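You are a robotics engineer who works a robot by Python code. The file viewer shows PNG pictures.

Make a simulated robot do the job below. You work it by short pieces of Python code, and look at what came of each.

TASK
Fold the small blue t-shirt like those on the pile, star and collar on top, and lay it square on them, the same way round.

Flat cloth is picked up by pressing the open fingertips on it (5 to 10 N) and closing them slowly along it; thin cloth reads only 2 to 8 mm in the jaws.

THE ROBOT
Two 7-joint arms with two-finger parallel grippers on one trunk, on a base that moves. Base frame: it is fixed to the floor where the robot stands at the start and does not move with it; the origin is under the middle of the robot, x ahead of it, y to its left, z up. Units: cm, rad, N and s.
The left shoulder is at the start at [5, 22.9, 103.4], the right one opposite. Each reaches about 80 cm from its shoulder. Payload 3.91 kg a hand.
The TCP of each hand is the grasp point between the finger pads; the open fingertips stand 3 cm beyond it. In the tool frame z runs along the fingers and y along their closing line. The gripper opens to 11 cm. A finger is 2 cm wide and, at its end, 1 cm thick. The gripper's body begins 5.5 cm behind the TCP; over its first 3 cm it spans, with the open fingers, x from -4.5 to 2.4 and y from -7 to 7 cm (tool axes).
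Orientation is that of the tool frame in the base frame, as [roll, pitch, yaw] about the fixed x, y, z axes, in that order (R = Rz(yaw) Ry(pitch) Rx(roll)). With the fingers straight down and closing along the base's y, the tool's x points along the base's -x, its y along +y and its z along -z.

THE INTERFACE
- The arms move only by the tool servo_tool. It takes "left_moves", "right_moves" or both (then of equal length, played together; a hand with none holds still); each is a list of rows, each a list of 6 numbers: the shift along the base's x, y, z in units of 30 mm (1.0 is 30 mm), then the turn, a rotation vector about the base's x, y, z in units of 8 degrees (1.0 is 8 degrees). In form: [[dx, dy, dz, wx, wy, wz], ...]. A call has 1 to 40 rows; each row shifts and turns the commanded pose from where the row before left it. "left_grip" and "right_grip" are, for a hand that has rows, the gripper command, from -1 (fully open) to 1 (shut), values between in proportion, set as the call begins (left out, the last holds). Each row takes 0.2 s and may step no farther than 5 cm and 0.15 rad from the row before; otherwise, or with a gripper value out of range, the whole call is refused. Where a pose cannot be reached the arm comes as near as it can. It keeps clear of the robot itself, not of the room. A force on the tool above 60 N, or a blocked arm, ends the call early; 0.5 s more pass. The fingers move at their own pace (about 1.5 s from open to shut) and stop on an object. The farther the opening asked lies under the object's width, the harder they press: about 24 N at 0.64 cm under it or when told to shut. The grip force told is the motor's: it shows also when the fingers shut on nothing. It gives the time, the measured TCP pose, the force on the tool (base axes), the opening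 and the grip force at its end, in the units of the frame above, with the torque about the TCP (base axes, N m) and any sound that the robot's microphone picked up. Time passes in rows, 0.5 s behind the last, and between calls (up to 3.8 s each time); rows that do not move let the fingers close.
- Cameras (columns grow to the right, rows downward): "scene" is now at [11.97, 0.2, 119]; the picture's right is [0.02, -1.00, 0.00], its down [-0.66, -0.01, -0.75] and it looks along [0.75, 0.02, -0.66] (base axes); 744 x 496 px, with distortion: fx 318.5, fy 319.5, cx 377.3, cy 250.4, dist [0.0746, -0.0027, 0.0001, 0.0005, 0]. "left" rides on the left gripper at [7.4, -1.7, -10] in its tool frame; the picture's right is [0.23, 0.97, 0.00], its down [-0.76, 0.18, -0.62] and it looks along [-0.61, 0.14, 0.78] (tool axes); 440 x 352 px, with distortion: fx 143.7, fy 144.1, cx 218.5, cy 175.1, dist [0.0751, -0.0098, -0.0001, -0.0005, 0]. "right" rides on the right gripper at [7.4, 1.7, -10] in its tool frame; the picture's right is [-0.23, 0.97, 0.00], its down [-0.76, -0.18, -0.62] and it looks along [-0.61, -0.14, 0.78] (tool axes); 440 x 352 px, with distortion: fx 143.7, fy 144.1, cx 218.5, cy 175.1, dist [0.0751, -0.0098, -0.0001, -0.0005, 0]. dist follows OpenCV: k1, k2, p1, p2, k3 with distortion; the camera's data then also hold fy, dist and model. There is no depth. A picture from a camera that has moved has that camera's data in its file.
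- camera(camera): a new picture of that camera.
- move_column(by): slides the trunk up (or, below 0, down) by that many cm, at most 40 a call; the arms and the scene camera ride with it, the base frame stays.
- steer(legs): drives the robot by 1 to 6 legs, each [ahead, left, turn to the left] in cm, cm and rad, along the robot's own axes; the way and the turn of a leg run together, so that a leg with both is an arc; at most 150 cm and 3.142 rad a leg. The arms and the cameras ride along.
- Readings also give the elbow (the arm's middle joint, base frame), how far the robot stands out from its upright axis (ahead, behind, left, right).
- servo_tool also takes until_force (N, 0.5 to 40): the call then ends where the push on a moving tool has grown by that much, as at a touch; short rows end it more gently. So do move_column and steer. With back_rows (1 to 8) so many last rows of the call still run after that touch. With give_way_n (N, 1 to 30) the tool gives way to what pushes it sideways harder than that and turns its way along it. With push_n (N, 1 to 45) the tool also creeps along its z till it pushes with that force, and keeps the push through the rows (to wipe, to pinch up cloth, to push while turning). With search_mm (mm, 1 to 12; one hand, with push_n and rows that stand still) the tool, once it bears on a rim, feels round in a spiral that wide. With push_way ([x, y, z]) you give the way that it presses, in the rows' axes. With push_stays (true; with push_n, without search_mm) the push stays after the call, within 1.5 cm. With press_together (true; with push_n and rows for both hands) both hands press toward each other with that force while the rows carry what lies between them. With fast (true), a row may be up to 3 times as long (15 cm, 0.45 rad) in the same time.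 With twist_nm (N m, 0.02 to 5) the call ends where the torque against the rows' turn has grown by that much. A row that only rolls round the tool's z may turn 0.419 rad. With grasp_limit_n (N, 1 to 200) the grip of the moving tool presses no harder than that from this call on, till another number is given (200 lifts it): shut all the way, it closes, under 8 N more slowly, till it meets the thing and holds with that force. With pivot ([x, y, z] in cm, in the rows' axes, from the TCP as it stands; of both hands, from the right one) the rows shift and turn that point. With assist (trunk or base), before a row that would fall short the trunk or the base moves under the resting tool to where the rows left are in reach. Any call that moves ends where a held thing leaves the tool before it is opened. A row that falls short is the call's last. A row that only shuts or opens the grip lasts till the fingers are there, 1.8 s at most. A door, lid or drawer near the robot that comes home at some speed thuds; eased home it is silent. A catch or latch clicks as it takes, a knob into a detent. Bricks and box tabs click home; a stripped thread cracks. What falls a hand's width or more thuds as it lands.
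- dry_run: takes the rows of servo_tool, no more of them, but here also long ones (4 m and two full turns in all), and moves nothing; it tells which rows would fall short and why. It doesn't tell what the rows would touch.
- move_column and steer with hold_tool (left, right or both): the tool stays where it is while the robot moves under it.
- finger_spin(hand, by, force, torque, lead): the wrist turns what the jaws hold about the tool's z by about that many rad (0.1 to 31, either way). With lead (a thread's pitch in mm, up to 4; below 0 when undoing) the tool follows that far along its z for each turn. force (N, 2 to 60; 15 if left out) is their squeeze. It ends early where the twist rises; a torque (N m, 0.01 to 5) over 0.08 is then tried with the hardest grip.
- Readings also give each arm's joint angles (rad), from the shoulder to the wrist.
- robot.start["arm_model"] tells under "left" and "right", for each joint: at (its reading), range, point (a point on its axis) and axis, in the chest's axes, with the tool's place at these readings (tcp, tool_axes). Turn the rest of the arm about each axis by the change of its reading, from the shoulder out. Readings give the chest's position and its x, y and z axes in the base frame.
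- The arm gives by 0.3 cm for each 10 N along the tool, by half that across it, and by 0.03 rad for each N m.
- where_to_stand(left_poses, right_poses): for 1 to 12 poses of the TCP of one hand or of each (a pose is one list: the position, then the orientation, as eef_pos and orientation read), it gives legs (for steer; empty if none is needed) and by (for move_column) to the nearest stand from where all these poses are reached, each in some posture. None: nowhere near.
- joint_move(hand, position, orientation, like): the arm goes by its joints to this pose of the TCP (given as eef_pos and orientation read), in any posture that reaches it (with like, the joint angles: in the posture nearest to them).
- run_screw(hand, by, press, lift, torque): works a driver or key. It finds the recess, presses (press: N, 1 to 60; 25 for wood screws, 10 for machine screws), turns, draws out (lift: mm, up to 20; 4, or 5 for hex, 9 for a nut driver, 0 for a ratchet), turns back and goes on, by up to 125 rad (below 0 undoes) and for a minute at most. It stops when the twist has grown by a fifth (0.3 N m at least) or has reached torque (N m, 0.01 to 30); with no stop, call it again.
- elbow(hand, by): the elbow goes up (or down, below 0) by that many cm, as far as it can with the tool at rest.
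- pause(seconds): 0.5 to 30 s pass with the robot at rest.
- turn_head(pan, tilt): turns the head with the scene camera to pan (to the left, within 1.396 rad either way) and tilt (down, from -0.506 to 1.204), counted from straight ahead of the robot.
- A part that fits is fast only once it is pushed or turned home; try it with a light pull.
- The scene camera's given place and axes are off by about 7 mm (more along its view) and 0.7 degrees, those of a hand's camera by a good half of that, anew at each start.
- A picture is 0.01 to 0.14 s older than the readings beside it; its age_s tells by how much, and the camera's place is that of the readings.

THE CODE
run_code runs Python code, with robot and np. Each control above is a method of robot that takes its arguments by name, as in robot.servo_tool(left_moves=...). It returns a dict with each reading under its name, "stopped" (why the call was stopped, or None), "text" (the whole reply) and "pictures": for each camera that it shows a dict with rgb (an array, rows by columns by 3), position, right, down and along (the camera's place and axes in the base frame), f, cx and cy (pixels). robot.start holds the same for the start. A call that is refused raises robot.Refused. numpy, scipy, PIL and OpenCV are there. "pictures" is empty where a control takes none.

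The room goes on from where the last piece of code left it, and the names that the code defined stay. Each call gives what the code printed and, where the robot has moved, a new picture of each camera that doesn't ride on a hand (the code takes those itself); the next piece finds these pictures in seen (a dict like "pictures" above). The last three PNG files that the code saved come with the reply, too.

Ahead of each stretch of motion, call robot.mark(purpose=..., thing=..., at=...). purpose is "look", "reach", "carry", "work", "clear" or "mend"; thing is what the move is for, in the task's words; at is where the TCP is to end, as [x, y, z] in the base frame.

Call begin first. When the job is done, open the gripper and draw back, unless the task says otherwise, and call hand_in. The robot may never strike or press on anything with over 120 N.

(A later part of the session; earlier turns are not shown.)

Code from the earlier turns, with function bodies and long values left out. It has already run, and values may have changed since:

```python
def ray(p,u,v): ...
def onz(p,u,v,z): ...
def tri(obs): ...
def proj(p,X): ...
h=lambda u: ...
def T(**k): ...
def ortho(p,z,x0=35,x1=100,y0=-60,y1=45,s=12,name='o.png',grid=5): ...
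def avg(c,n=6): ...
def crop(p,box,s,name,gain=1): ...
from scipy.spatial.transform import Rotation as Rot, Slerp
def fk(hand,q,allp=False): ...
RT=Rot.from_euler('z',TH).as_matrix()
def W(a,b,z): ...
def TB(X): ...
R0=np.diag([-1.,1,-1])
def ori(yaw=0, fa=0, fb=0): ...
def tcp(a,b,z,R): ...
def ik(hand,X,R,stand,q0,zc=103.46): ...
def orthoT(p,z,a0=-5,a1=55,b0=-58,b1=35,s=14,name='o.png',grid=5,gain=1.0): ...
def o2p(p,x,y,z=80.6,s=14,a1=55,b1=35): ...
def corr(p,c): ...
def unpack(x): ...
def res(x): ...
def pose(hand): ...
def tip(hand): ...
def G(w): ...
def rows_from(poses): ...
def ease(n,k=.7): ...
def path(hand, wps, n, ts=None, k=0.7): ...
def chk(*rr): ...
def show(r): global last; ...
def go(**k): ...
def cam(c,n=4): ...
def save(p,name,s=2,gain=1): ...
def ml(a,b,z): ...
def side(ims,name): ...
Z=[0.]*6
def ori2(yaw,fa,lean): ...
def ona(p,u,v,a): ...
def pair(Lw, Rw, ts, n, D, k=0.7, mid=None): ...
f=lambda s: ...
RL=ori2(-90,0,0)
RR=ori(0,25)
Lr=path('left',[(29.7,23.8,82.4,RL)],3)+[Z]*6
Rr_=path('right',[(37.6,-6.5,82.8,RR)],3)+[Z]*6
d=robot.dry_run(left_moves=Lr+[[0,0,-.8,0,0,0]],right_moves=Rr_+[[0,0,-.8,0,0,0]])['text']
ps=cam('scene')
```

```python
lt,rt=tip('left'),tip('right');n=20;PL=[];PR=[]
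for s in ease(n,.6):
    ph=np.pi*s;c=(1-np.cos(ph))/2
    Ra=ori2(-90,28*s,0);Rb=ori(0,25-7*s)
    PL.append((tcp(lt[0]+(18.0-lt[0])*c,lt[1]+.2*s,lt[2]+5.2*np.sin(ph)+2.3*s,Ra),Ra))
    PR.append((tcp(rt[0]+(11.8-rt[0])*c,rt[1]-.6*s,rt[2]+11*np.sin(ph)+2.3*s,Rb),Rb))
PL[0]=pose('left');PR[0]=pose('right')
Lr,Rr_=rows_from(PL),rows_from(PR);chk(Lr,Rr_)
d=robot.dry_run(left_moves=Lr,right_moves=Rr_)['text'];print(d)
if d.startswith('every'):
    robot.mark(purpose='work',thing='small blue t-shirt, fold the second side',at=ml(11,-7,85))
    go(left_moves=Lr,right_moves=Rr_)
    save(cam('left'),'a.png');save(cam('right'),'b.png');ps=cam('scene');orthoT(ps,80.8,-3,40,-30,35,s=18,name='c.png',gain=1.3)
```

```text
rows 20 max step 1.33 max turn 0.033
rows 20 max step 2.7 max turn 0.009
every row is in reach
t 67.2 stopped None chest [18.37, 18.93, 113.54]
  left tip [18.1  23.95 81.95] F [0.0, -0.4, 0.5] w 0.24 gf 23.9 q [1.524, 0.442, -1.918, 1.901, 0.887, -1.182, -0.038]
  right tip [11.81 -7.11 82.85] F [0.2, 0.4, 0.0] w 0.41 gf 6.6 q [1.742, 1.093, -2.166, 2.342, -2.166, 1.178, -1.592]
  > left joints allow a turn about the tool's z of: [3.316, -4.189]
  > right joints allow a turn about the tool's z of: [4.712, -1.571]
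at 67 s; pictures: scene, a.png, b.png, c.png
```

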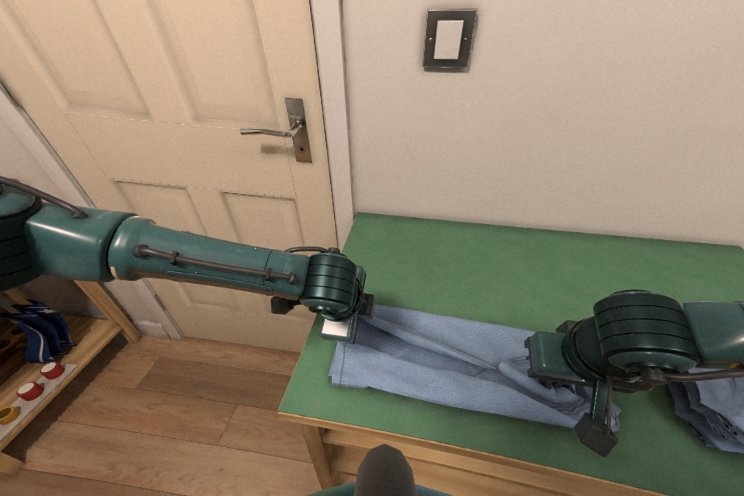

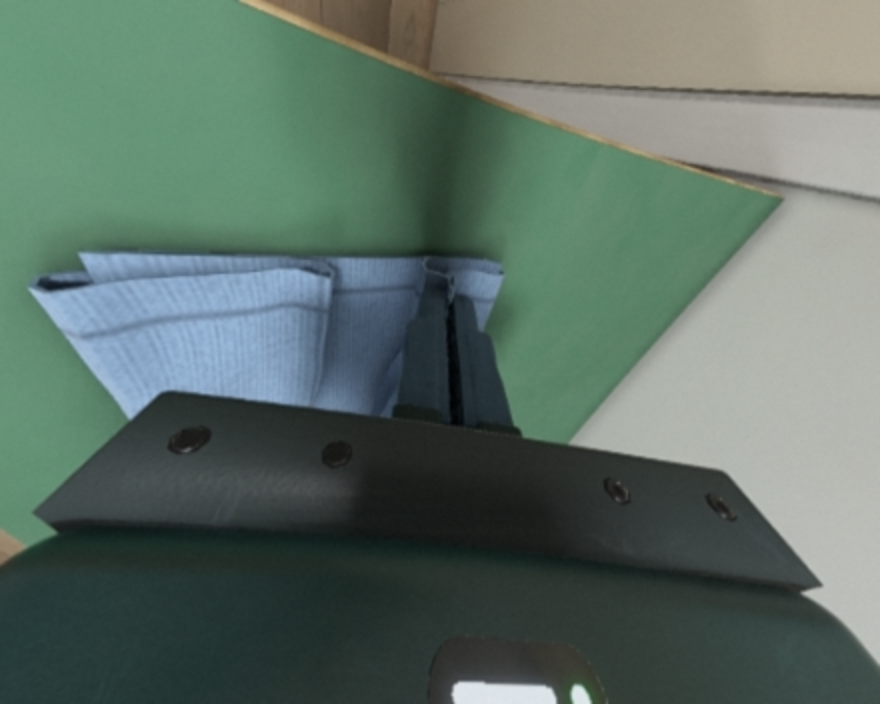

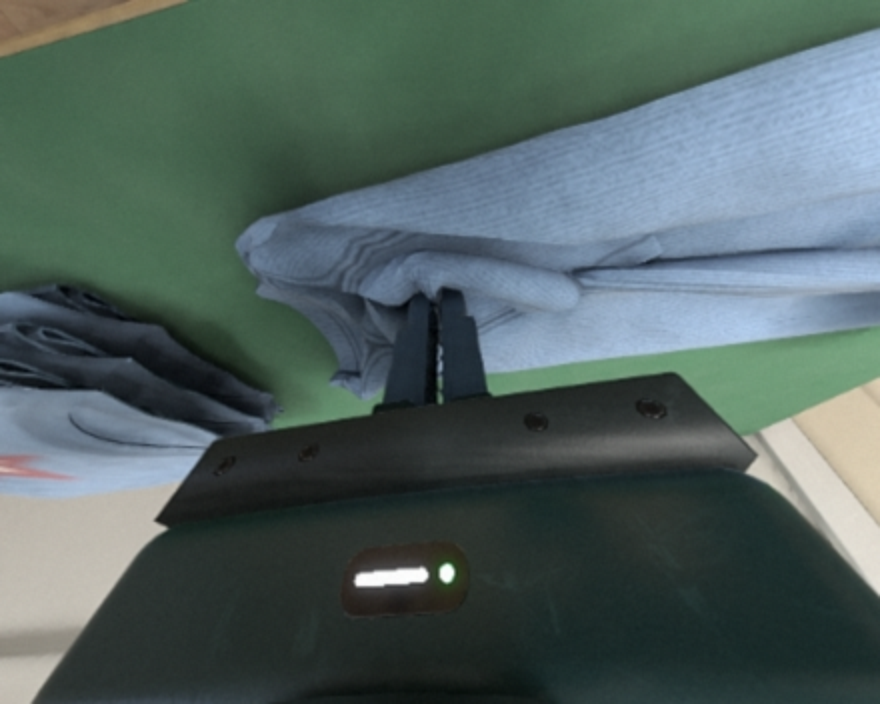

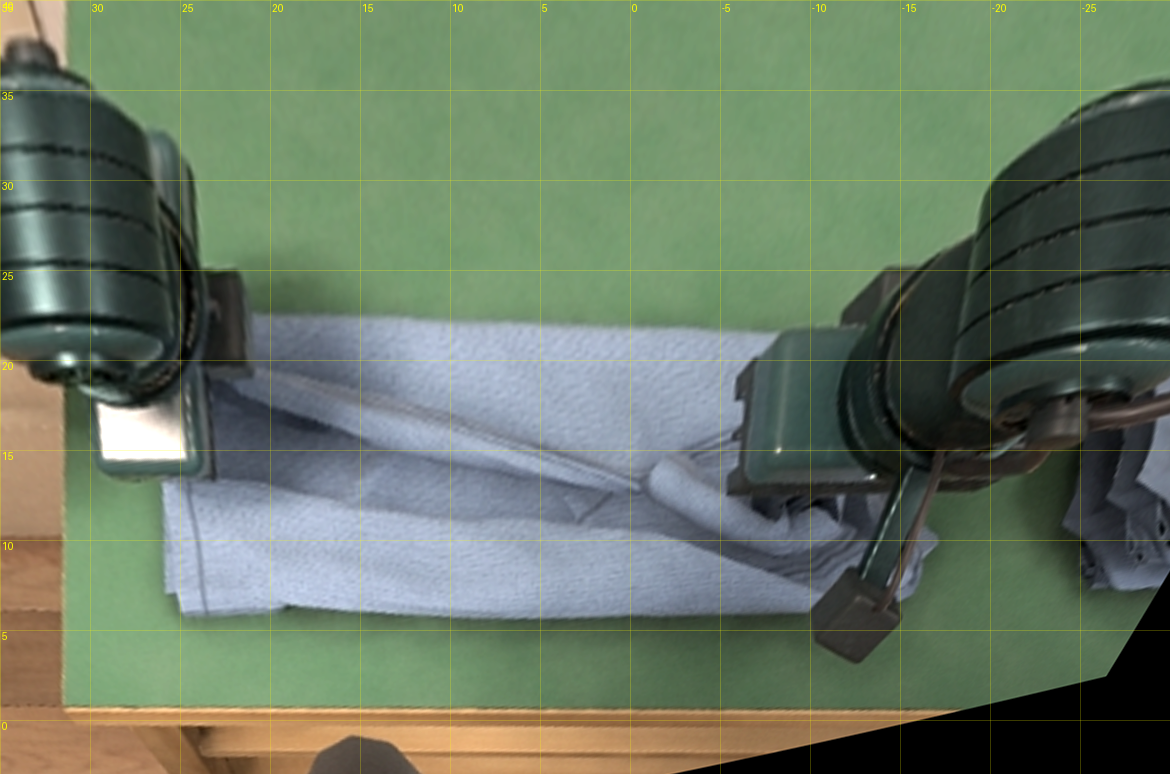

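```python
Lr=path('left',[(21,23.9,83.8,ori2(-90,28,0)),(19.4,23.9,81.7,ori2(-90,30,0))],12,ts=[.5,1],k=.4)
Rr_=path('right',[(19,-7.0,89.3,ori(0,24)),(14.6,-7.0,82.8,ori(0,28))],12,ts=[.5,1],k=.4)
chk(Lr,Rr_)
d=robot.dry_run(left_moves=Lr,right_moves=Rr_)['text'];print(d)
if d.startswith('every'):
    go(left_moves=Lr,right_moves=Rr_)
    save(cam('left'),'a.png');save(cam('right'),'b.png');ps=cam('scene');orthoT(ps,80.8,-3,40,-30,35,s=18,name='c.png',gain=1.3)
```

```text
rows 12 max step 0.76 max turn 0.007
rows 12 max step 2.11 max turn 0.022
every row is in reach
t 70.1 stopped None chest [18.39, 18.94, 113.41]
  left tip [19.39 23.94 81.71] F [0.2, -0.3, 0.5] w 0.24 gf 24.0 q [1.506, 0.443, -1.909, 1.873, 0.848, -1.157, -0.051]
  right tip [14.53 -6.98 82.74] F [0.3, 0.3, -0.1] w 0.41 gf 6.4 q [1.688, 1.087, -2.173, 2.349, -2.424, 1.176, -1.482]
  > left joints allow a turn about the tool's z of: [3.491, -4.189]
  > right joints allow a turn about the tool's z of: [4.712, -1.745]
at 70 s; pictures: scene, a.png, b.png, c.png
```

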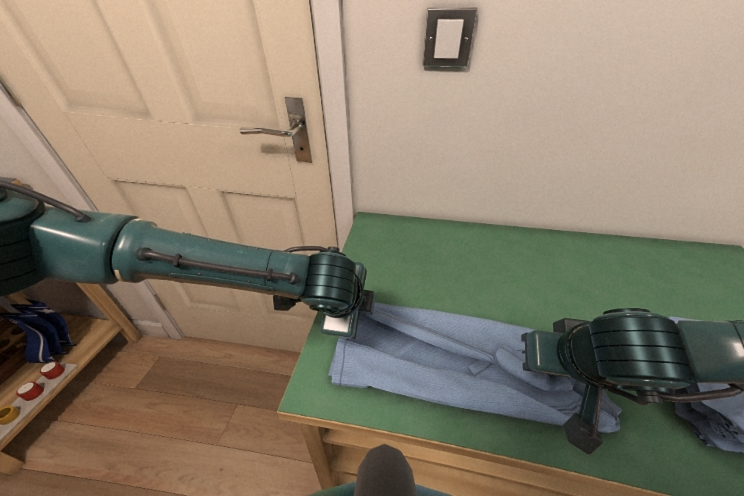

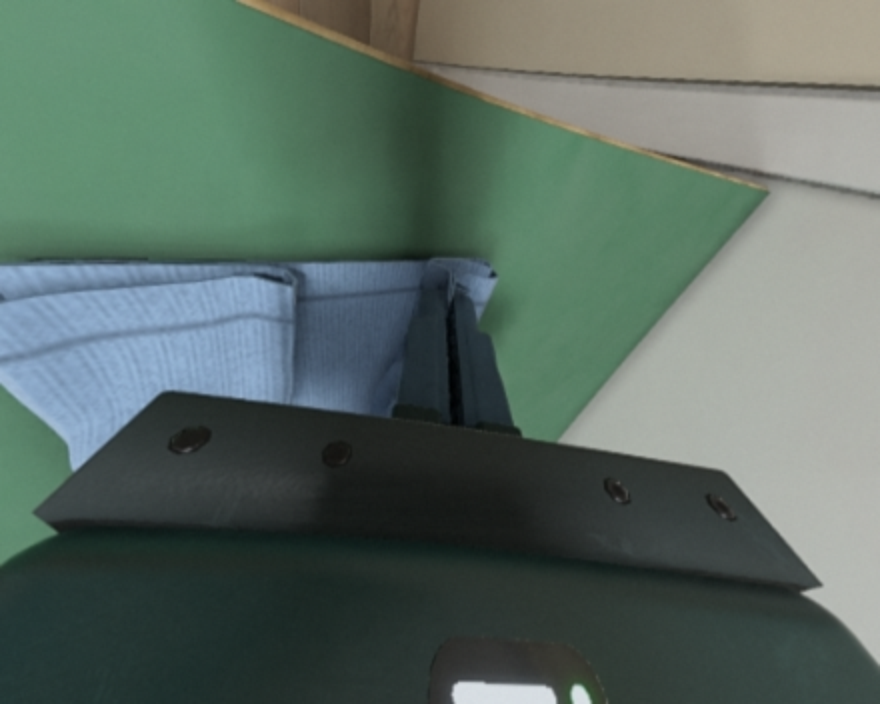

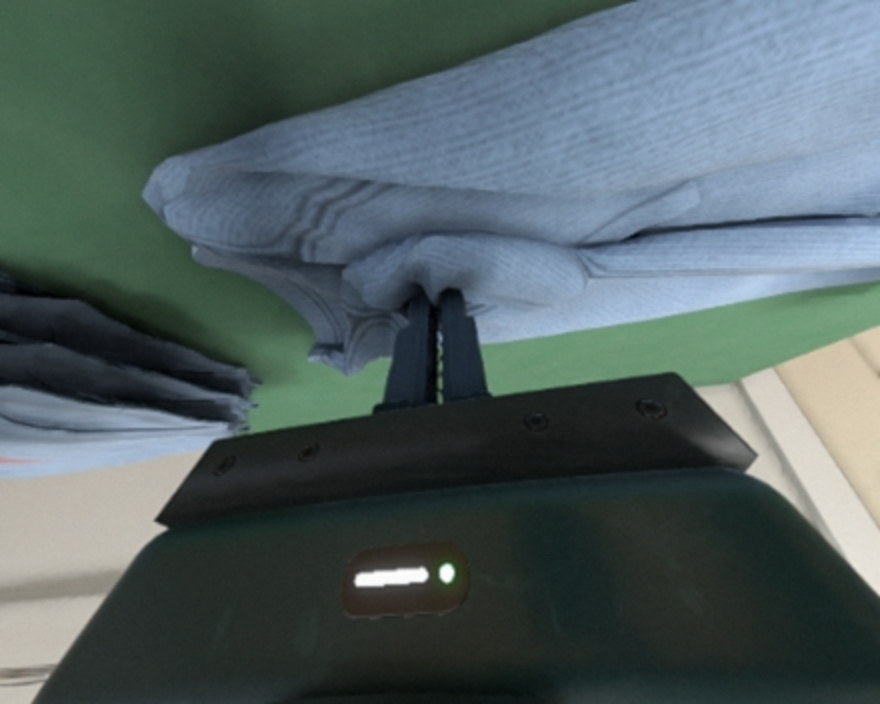

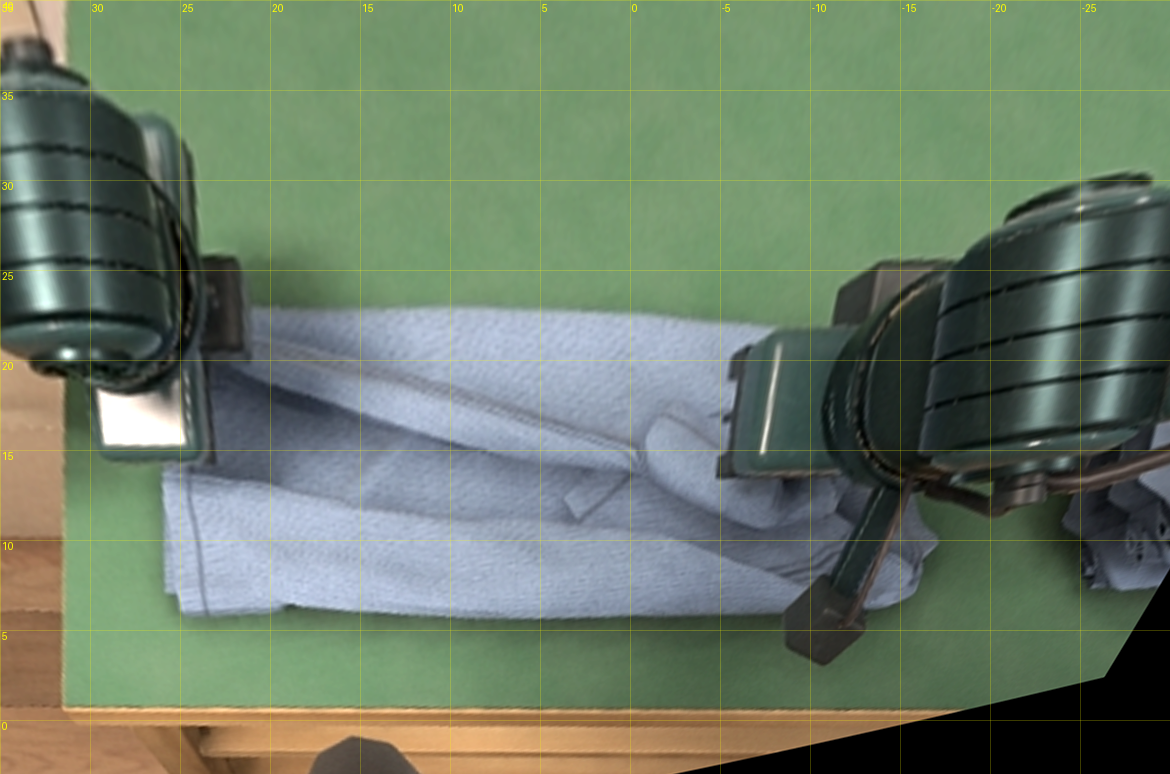

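```python
Lr=[Z]*2+path('left',[(17.2,24,85,ori2(-90,28,0)),(10,25.5,91,ori2(-45,25,0))],12,ts=[.3,1],k=.5)
Rr_=[Z]*2+path('right',[(13.8,-7,86.5,ori(0,24)),(19,2,95,ori(0,12))],12,ts=[.3,1],k=.5)
chk(Lr,Rr_)
def ori3(yaw,lean,fb): return RT@Rot.from_euler('x',fb,degrees=True).as_matrix()@Rot.from_euler('y',-lean,degrees=True).as_matrix()@Rot.from_euler('z',yaw,degrees=True).as_matrix()@R0
def step(a,b): return rows_from([(tcp(*a),a[3]),(tcp(*b),b[3])])
def seq(ws): return [x for a,b in zip(ws[:-1],ws[1:]) for x in step(a,b)]
for ll,lr in [(28,5),(22,0),(20,5)]:
    wl=[(10,25.5,91,ori2(-45,25,0)),(7.3,24.6,84,ori3(0,ll,-8)),(7.3,24.6,80.6,ori3(0,ll,-8)),(7.3,14,94,ori3(0,ll,5))]
    wr=[(19,2,95,ori(0,12)),(21.5,24.6,84,ori3(0,lr,-8)),(21.5,24.6,80.4,ori3(0,lr,-8)),(21.5,14,94,ori3(0,lr,5))]
    print(ll,lr,robot.dry_run(left_moves=Lr+seq(wl),right_moves=Rr_+seq(wr))['text'])
```

```text
rows 14 max step 1.42 max turn 0.12
rows 14 max step 2.18 max turn 0.032
28 5 every row is in reach
22 0 every row is in reach
20 5 every row is in reach
at 70 s; pictures: scene
```

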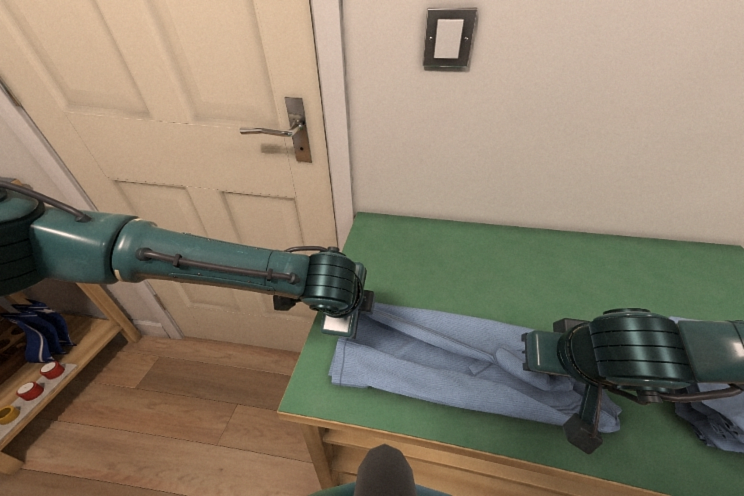

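```python
robot.mark(purpose='reach',thing='small blue t-shirt, hem corners',at=ml(7.3,24.6,83.3))
go(left_moves=Lr,right_moves=Rr_,left_grip=G(4.5),right_grip=G(4.5),grasp_limit_n=200)
ps=cam('scene');orthoT(ps,80.8,-3,35,-30,35,s=20,name='c.png',gain=1.3)
pl=cam('left');pr=cam('right');orthoT(pl,80.8,0,30,0,32,s=25,name='a.png',grid=2);save(pr,'b.png',2.5)
```

```text
t 78.3 stopped None chest [18.38, 18.93, 113.46]
  left tip [10.02 25.55 91.08] F [0.4, -0.2, 0.0] w 4.56 gf 0.1 q [1.569, 0.616, -1.665, 2.267, 1.065, -1.48, 0.763]
  right tip [18.98  1.93 95.04] F [-0.4, 0.2, 0.0] w 4.54 gf 0.1 q [1.948, 0.747, -1.92, 1.977, -1.56, 1.332, -1.789]
  > left joints allow a turn about the tool's z of: [4.189, -2.618]
  > right joints allow a turn about the tool's z of: [4.712, -1.222]
at 78 s; pictures: scene, c.png, a.png, b.png
```

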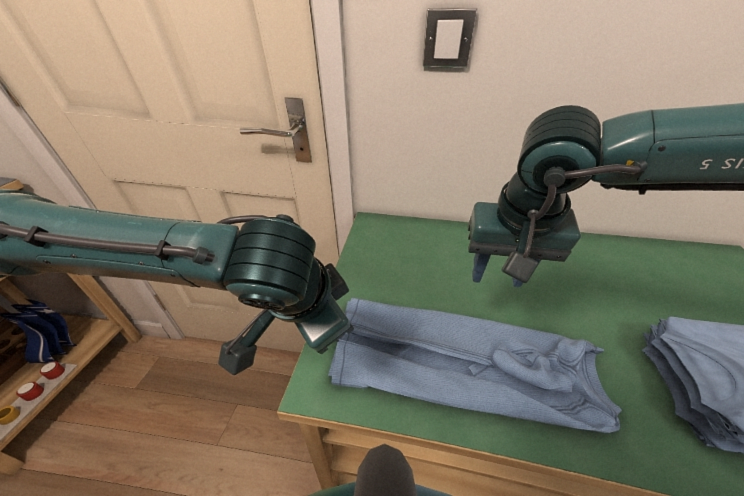

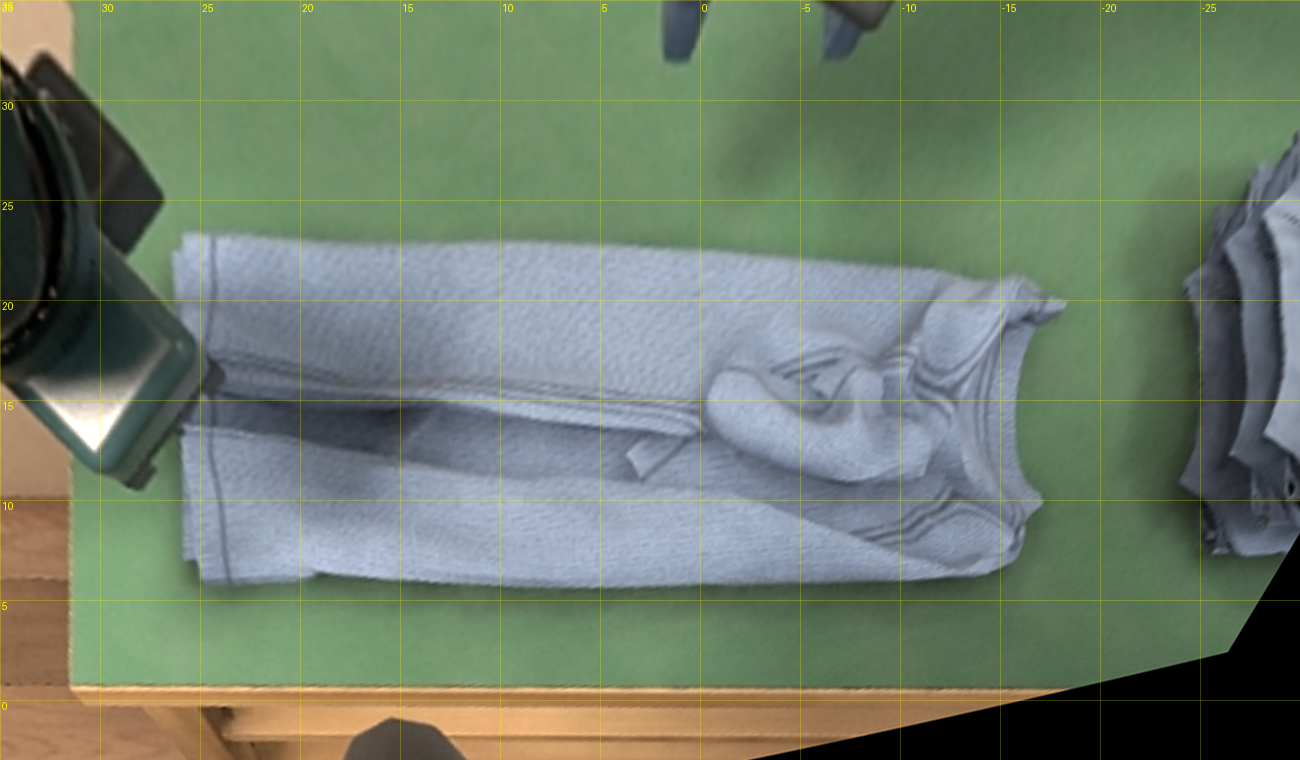

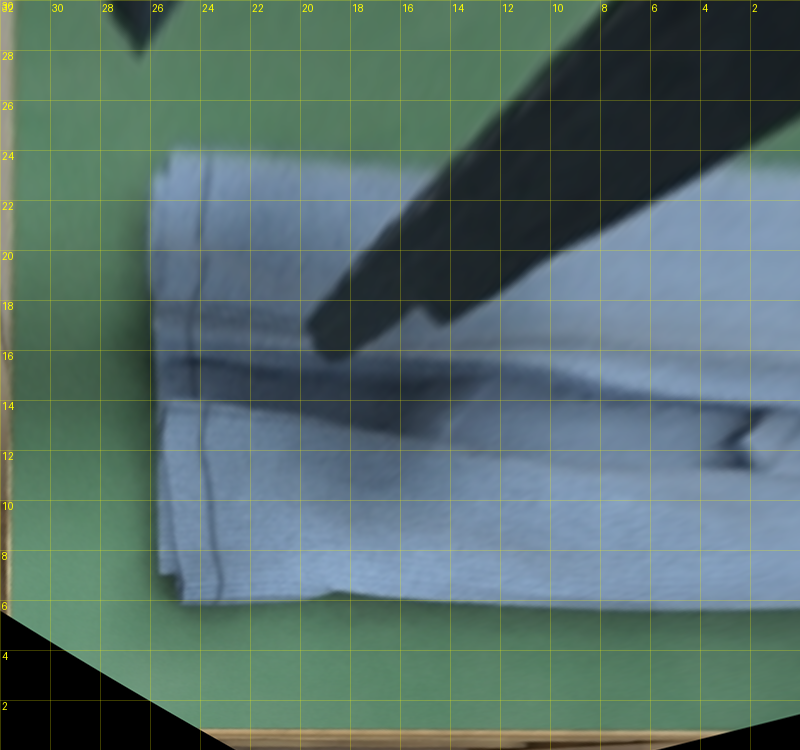

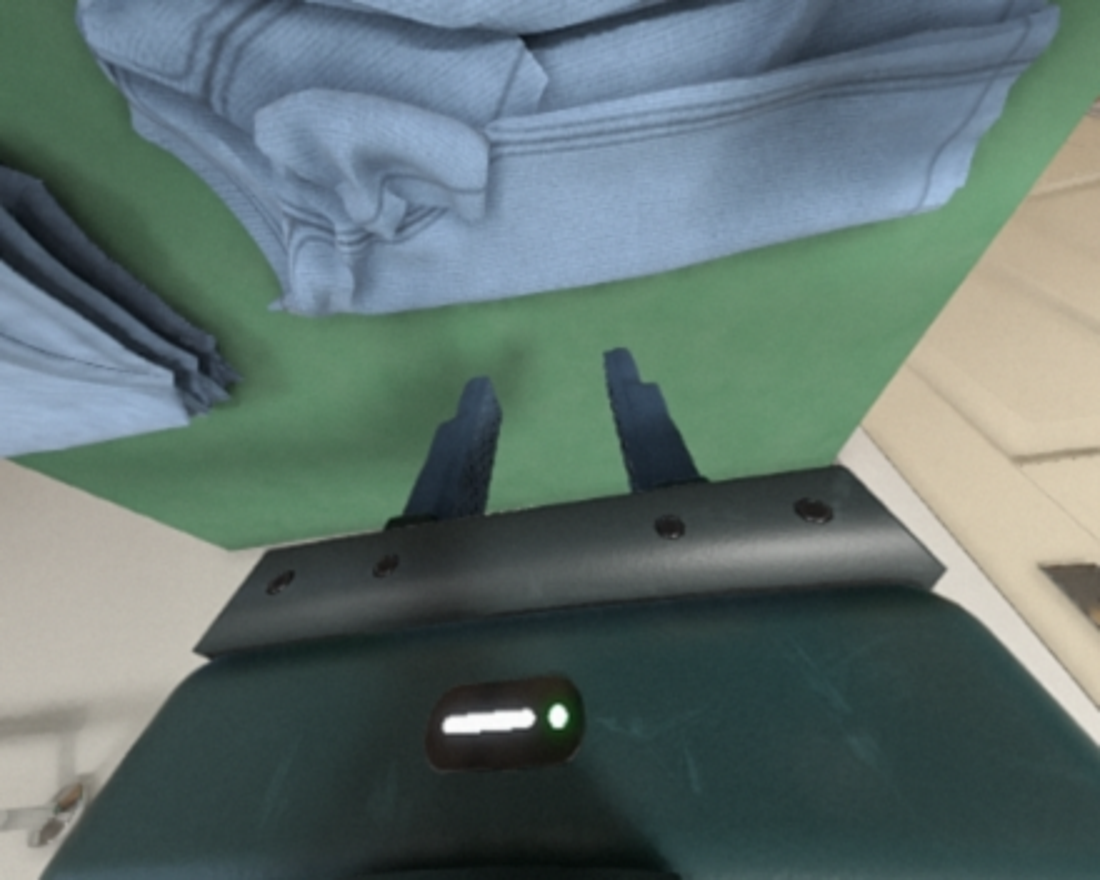

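```python
ps=cam('scene',10);pr=cam('right',10)
crop(ps,(470,320,630,440),8,'a.png',1.6)
crop(pr,(20,0,240,140),6,'b.png',1.2)
i1=orthoT(ps,82,4,26,-20,4,s=30,name='c.png',grid=2,gain=1.5);i2=orthoT(pr,82,4,26,-20,4,s=30,name='c.png',grid=2,gain=1.2);side([i1,i2],'c.png')
```

```text
at 78 s; pictures: a.png, b.png, c.png
```

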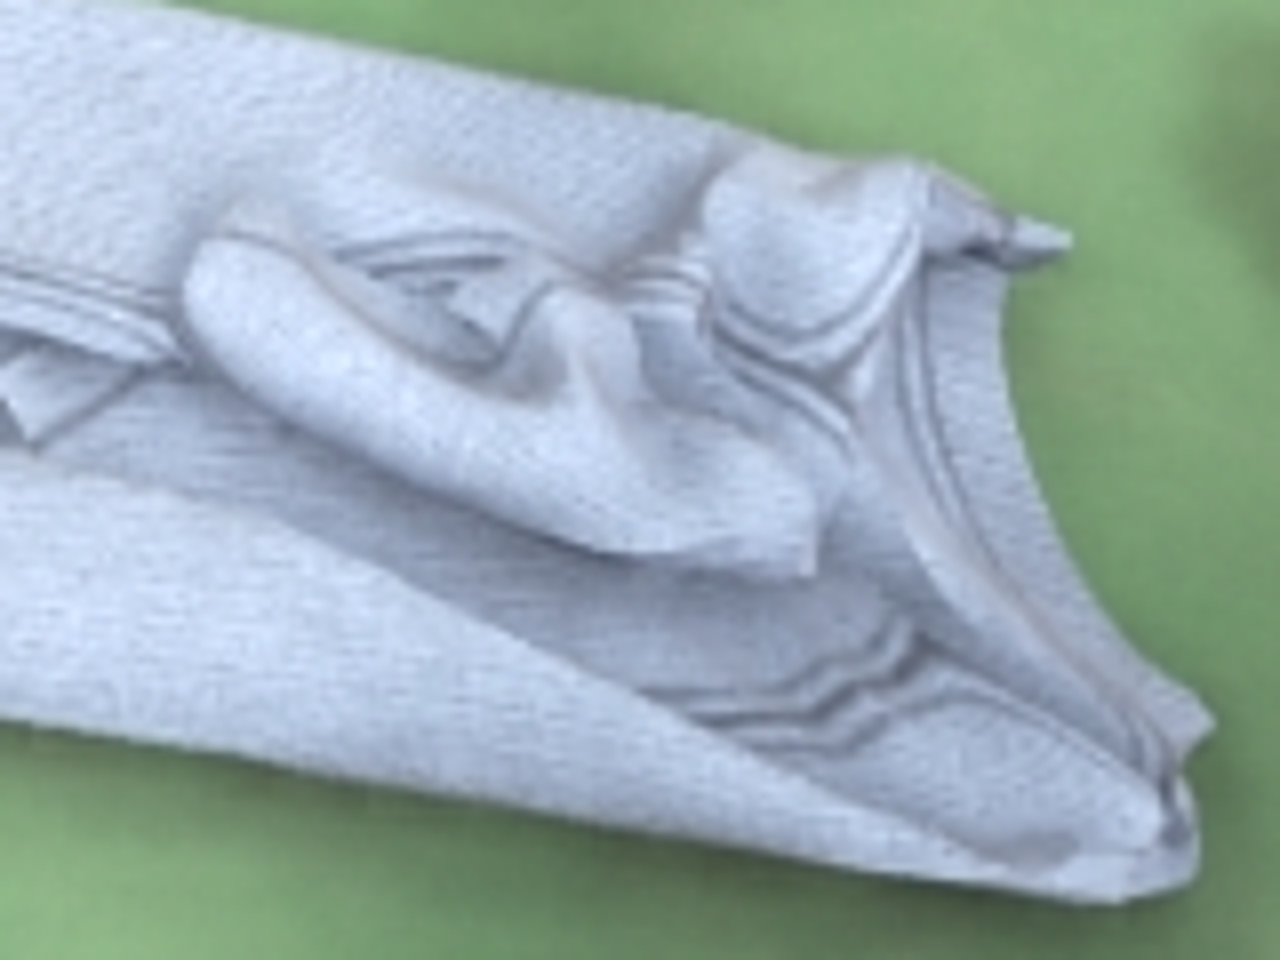

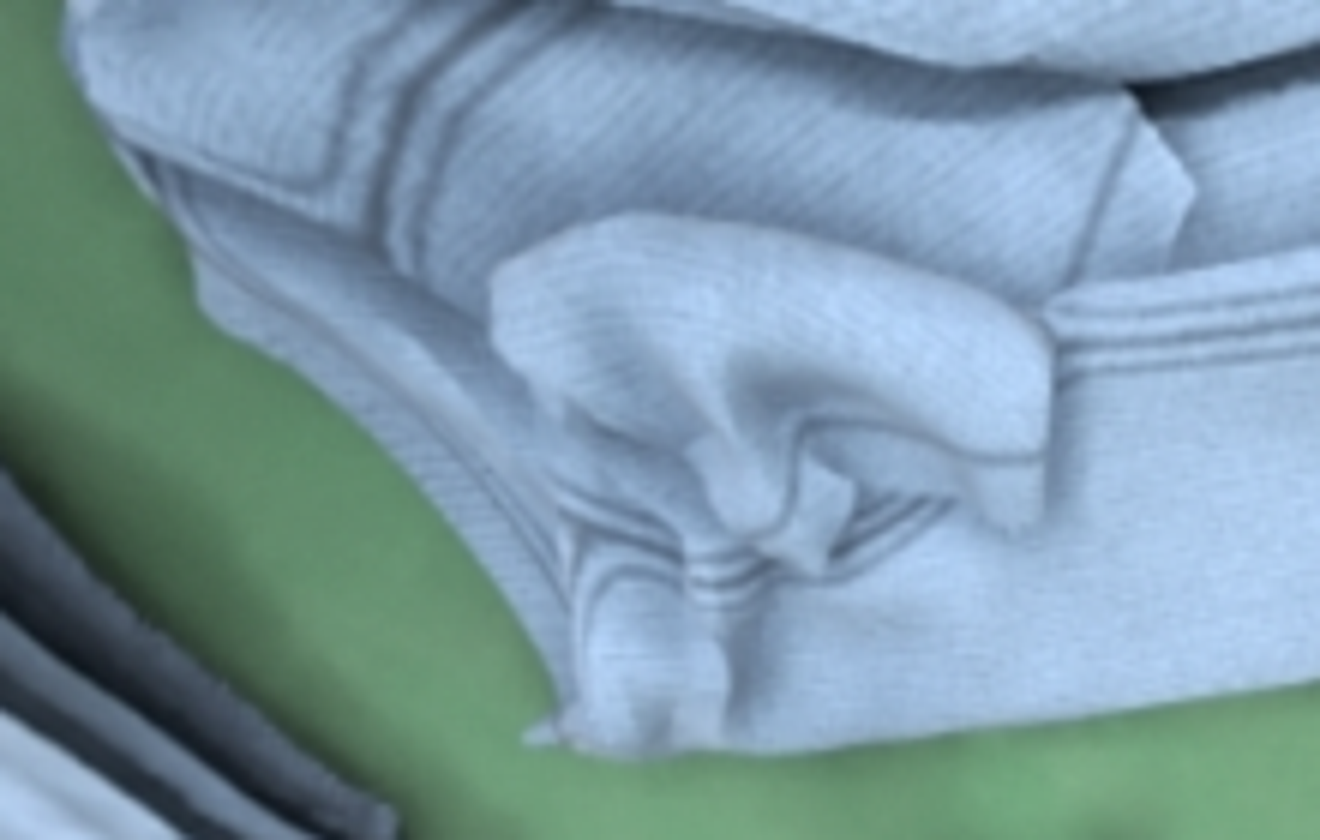

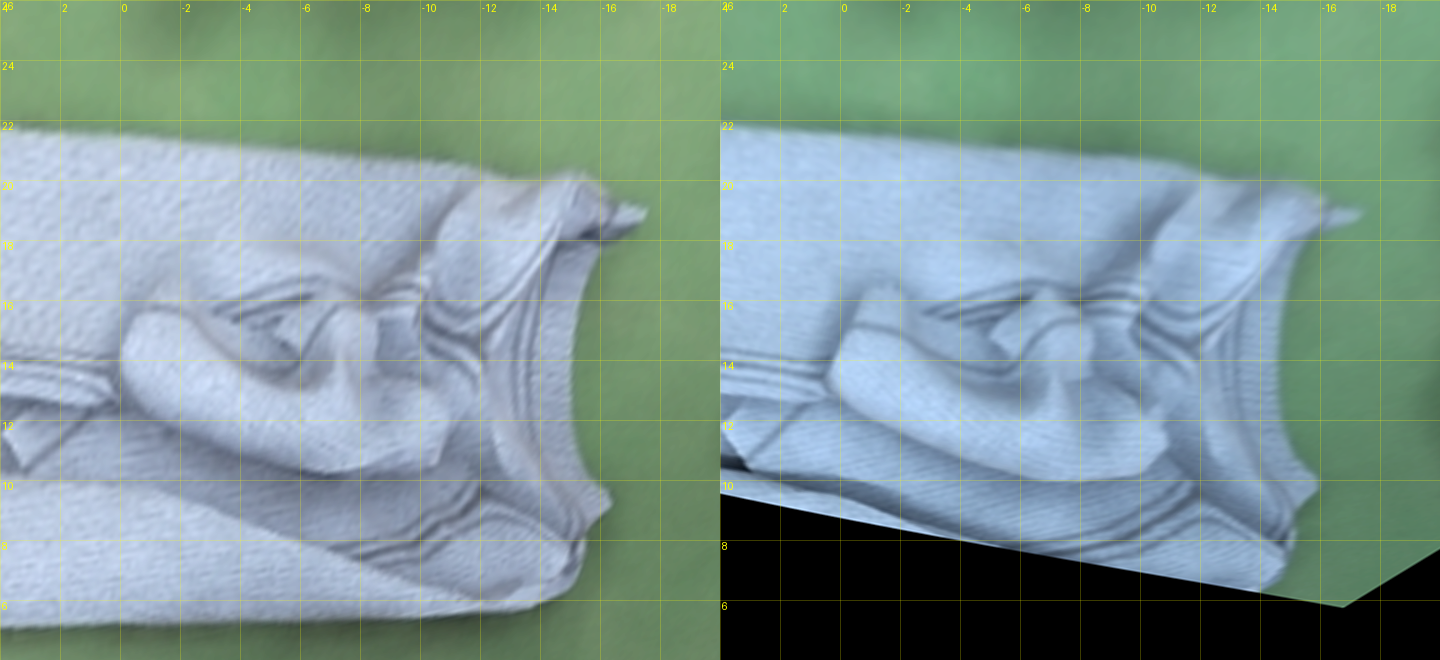

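```python
RR=ori2(-90,0,8)
Rr_=path('right',[(14.7,-7.1,85.5,RR)],14,k=.5);chk(Rr_)
wr=[(14.7,-7.1,85.5,RR),(14.7,-7.1,81.8,RR),(24.5,-8.5,93.5,ori2(-90,5,10)),(16,-9,90,ori2(-90,22,15)),(11,-9,82.6,ori2(-90,32,20))]
d=robot.dry_run(right_moves=Rr_+seq(wr))['text'];print(d)
if d.startswith('every'):
    robot.mark(purpose='mend',thing='small blue t-shirt, rolled sleeve',at=ml(14.7,-7.1,84.8))
    go(right_moves=Rr_,right_grip=G(4.2))
    pr2=cam('right',8);save(pr2,'a.png',3,1.2)
    orthoT(pr2,82,4,26,-20,4,s=30,name='b.png',grid=2,gain=1.3)
```

```text
rows 14 max step 1.21 max turn 0.144
every row is in reach
t 81.7 stopped None chest [18.39, 18.94, 113.43]
  left tip [10.03 25.55 91.06] F [0.2, -0.2, 0.3] w 4.56 gf 0.1 q [1.569, 0.614, -1.665, 2.265, 1.065, -1.48, 0.761]
  right tip [14.73 -7.07 85.51] F [-0.2, 0.2, 0.1] w 4.25 gf 0.1 q [1.812, 0.892, -2.072, 2.005, -1.609, 1.358, -0.335]
  > right joints allow a turn about the tool's z of: [3.316, -2.618]
at 82 s; pictures: scene, a.png, b.png
```

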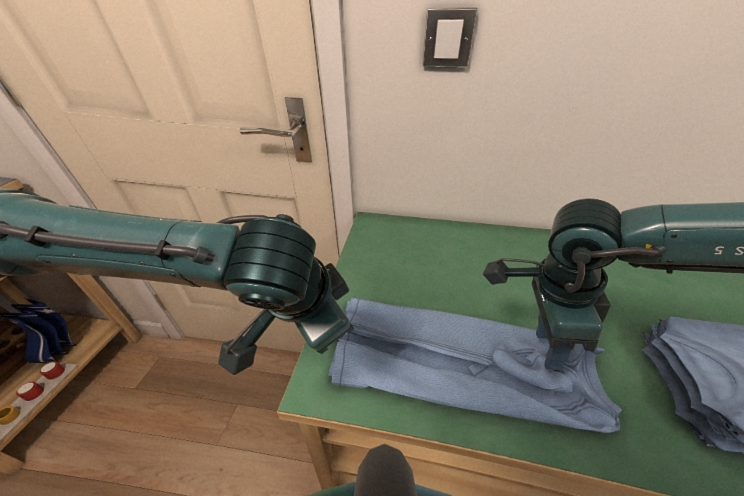

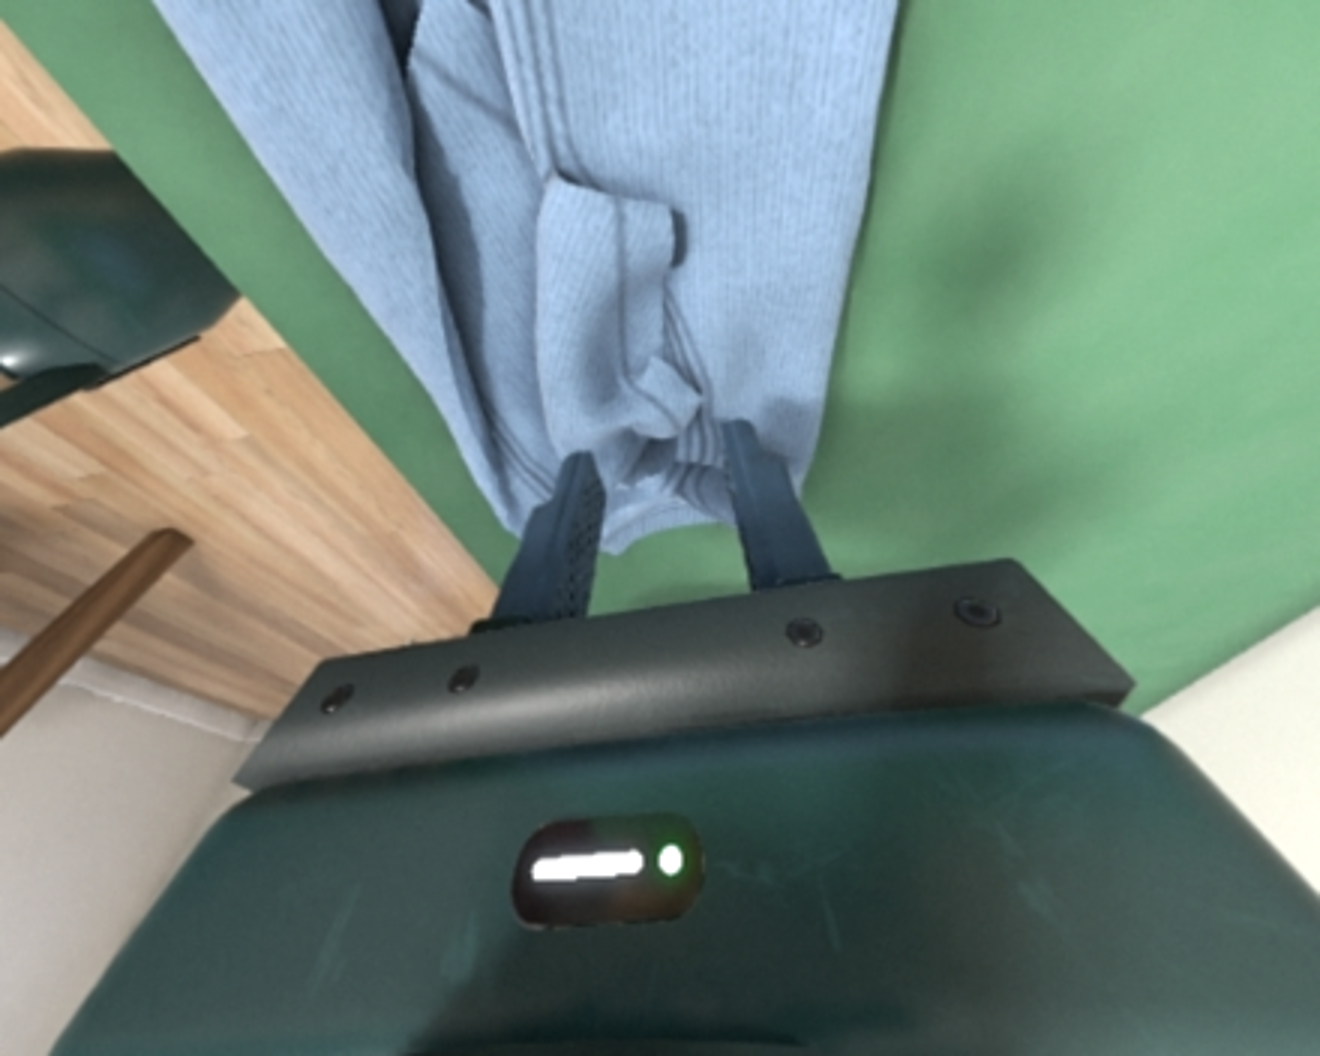

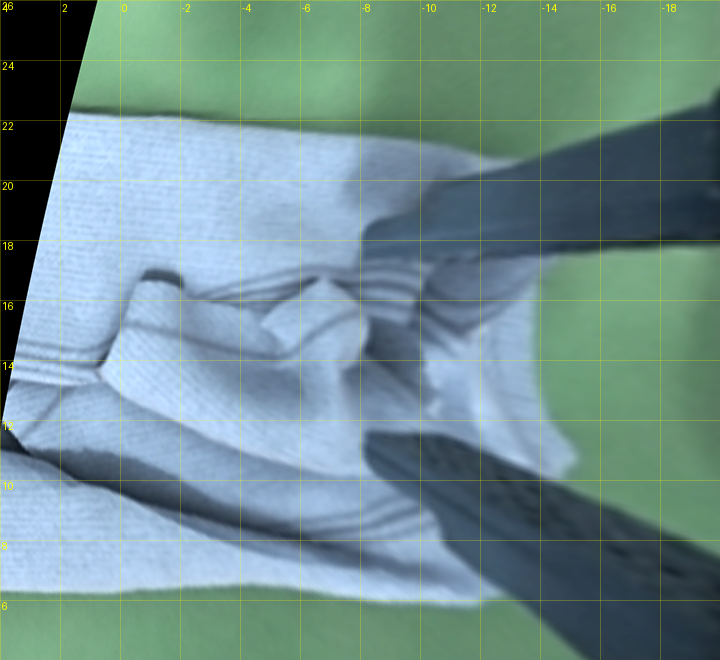

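```python
go(right_moves=path('right',[(15.0,-6.9,81.9,RR)],5))
crop(cam('right'),(130,60,310,200),6,'a.png',1.2)
go(right_moves=[Z]*3,right_grip=1)
crop(cam('right'),(130,60,310,200),6,'b.png',1.2)
```

```text
t 83.2 stopped None chest [18.39, 18.94, 113.43]
  left tip [10.03 25.55 91.06] F [0.2, -0.2, 0.4] w 4.56 gf 0.0 q [1.569, 0.614, -1.665, 2.265, 1.065, -1.48, 0.761]
  right tip [15.05 -6.9  81.86] F [-0.1, 0.0, 0.5] w 4.25 gf 0.0 q [1.726, 0.86, -2.093, 1.958, -1.676, 1.292, -0.321]
  > right joints allow a turn about the tool's z of: [3.316, -2.618]
t 88.8 stopped None chest [18.39, 18.94, 113.43]
  left tip [10.03 25.55 91.06] F [0.2, -0.2, 0.4] w 4.56 gf 0.1 q [1.569, 0.614, -1.665, 2.265, 1.065, -1.48, 0.761]
  right tip [15.03 -6.9  81.91] F [-0.2, 0.1, 0.5] w 0.46 gf 3.3 q [1.728, 0.86, -2.093, 1.958, -1.674, 1.293, -0.323]
  > right joints allow a turn about the tool's z of: [3.316, -2.618]
at 89 s; pictures: scene, a.png, b.png
```

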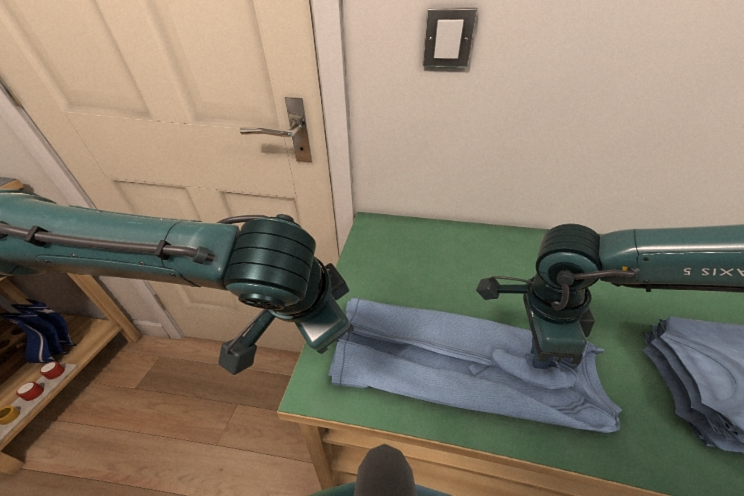

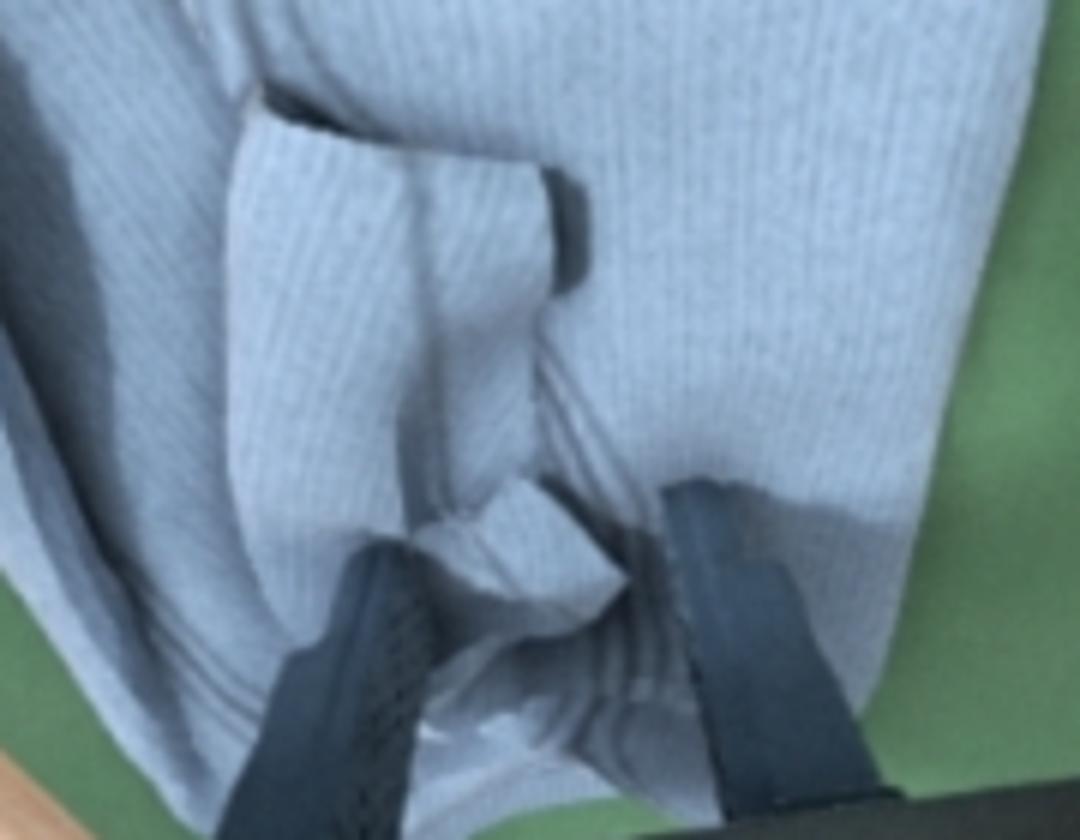

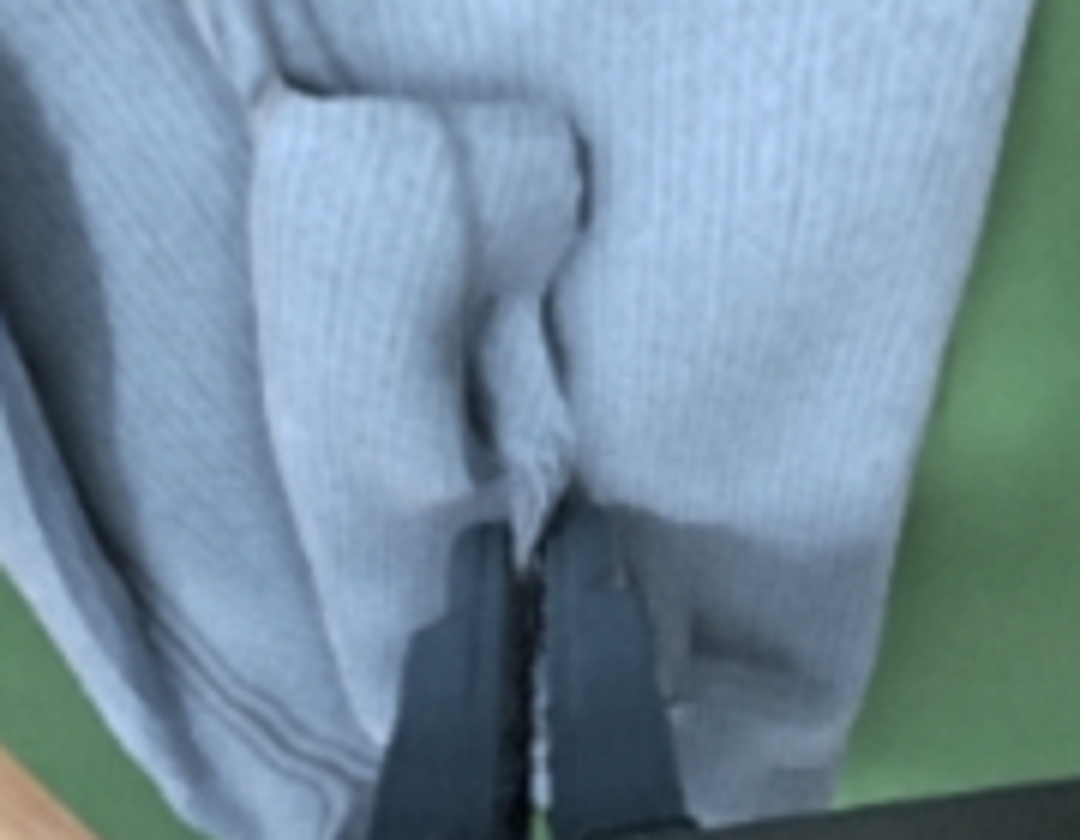

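```python
go(right_moves=path('right',[(17.5,-7.4,88,RR)],6))
save(cam('right'),'a.png',3,1.2);crop(cam('scene'),(470,290,630,440),7,'b.png',1.6)
```

```text
t 90.7 stopped None chest [18.37, 18.95, 113.32]
  left tip [10.01 25.55 91.  ] F [0.2, -0.3, 0.4] w 4.56 gf 0.0 q [1.571, 0.616, -1.663, 2.267, 1.068, -1.482, 0.759]
  right tip [17.51 -7.33 87.91] F [-0.1, 0.1, -0.2] w 0.31 gf 24.1 q [1.855, 0.871, -2.047, 1.908, -1.538, 1.4, -0.428]
  > right joints allow a turn about the tool's z of: [3.316, -2.443]
at 91 s; pictures: scene, a.png, b.png
```

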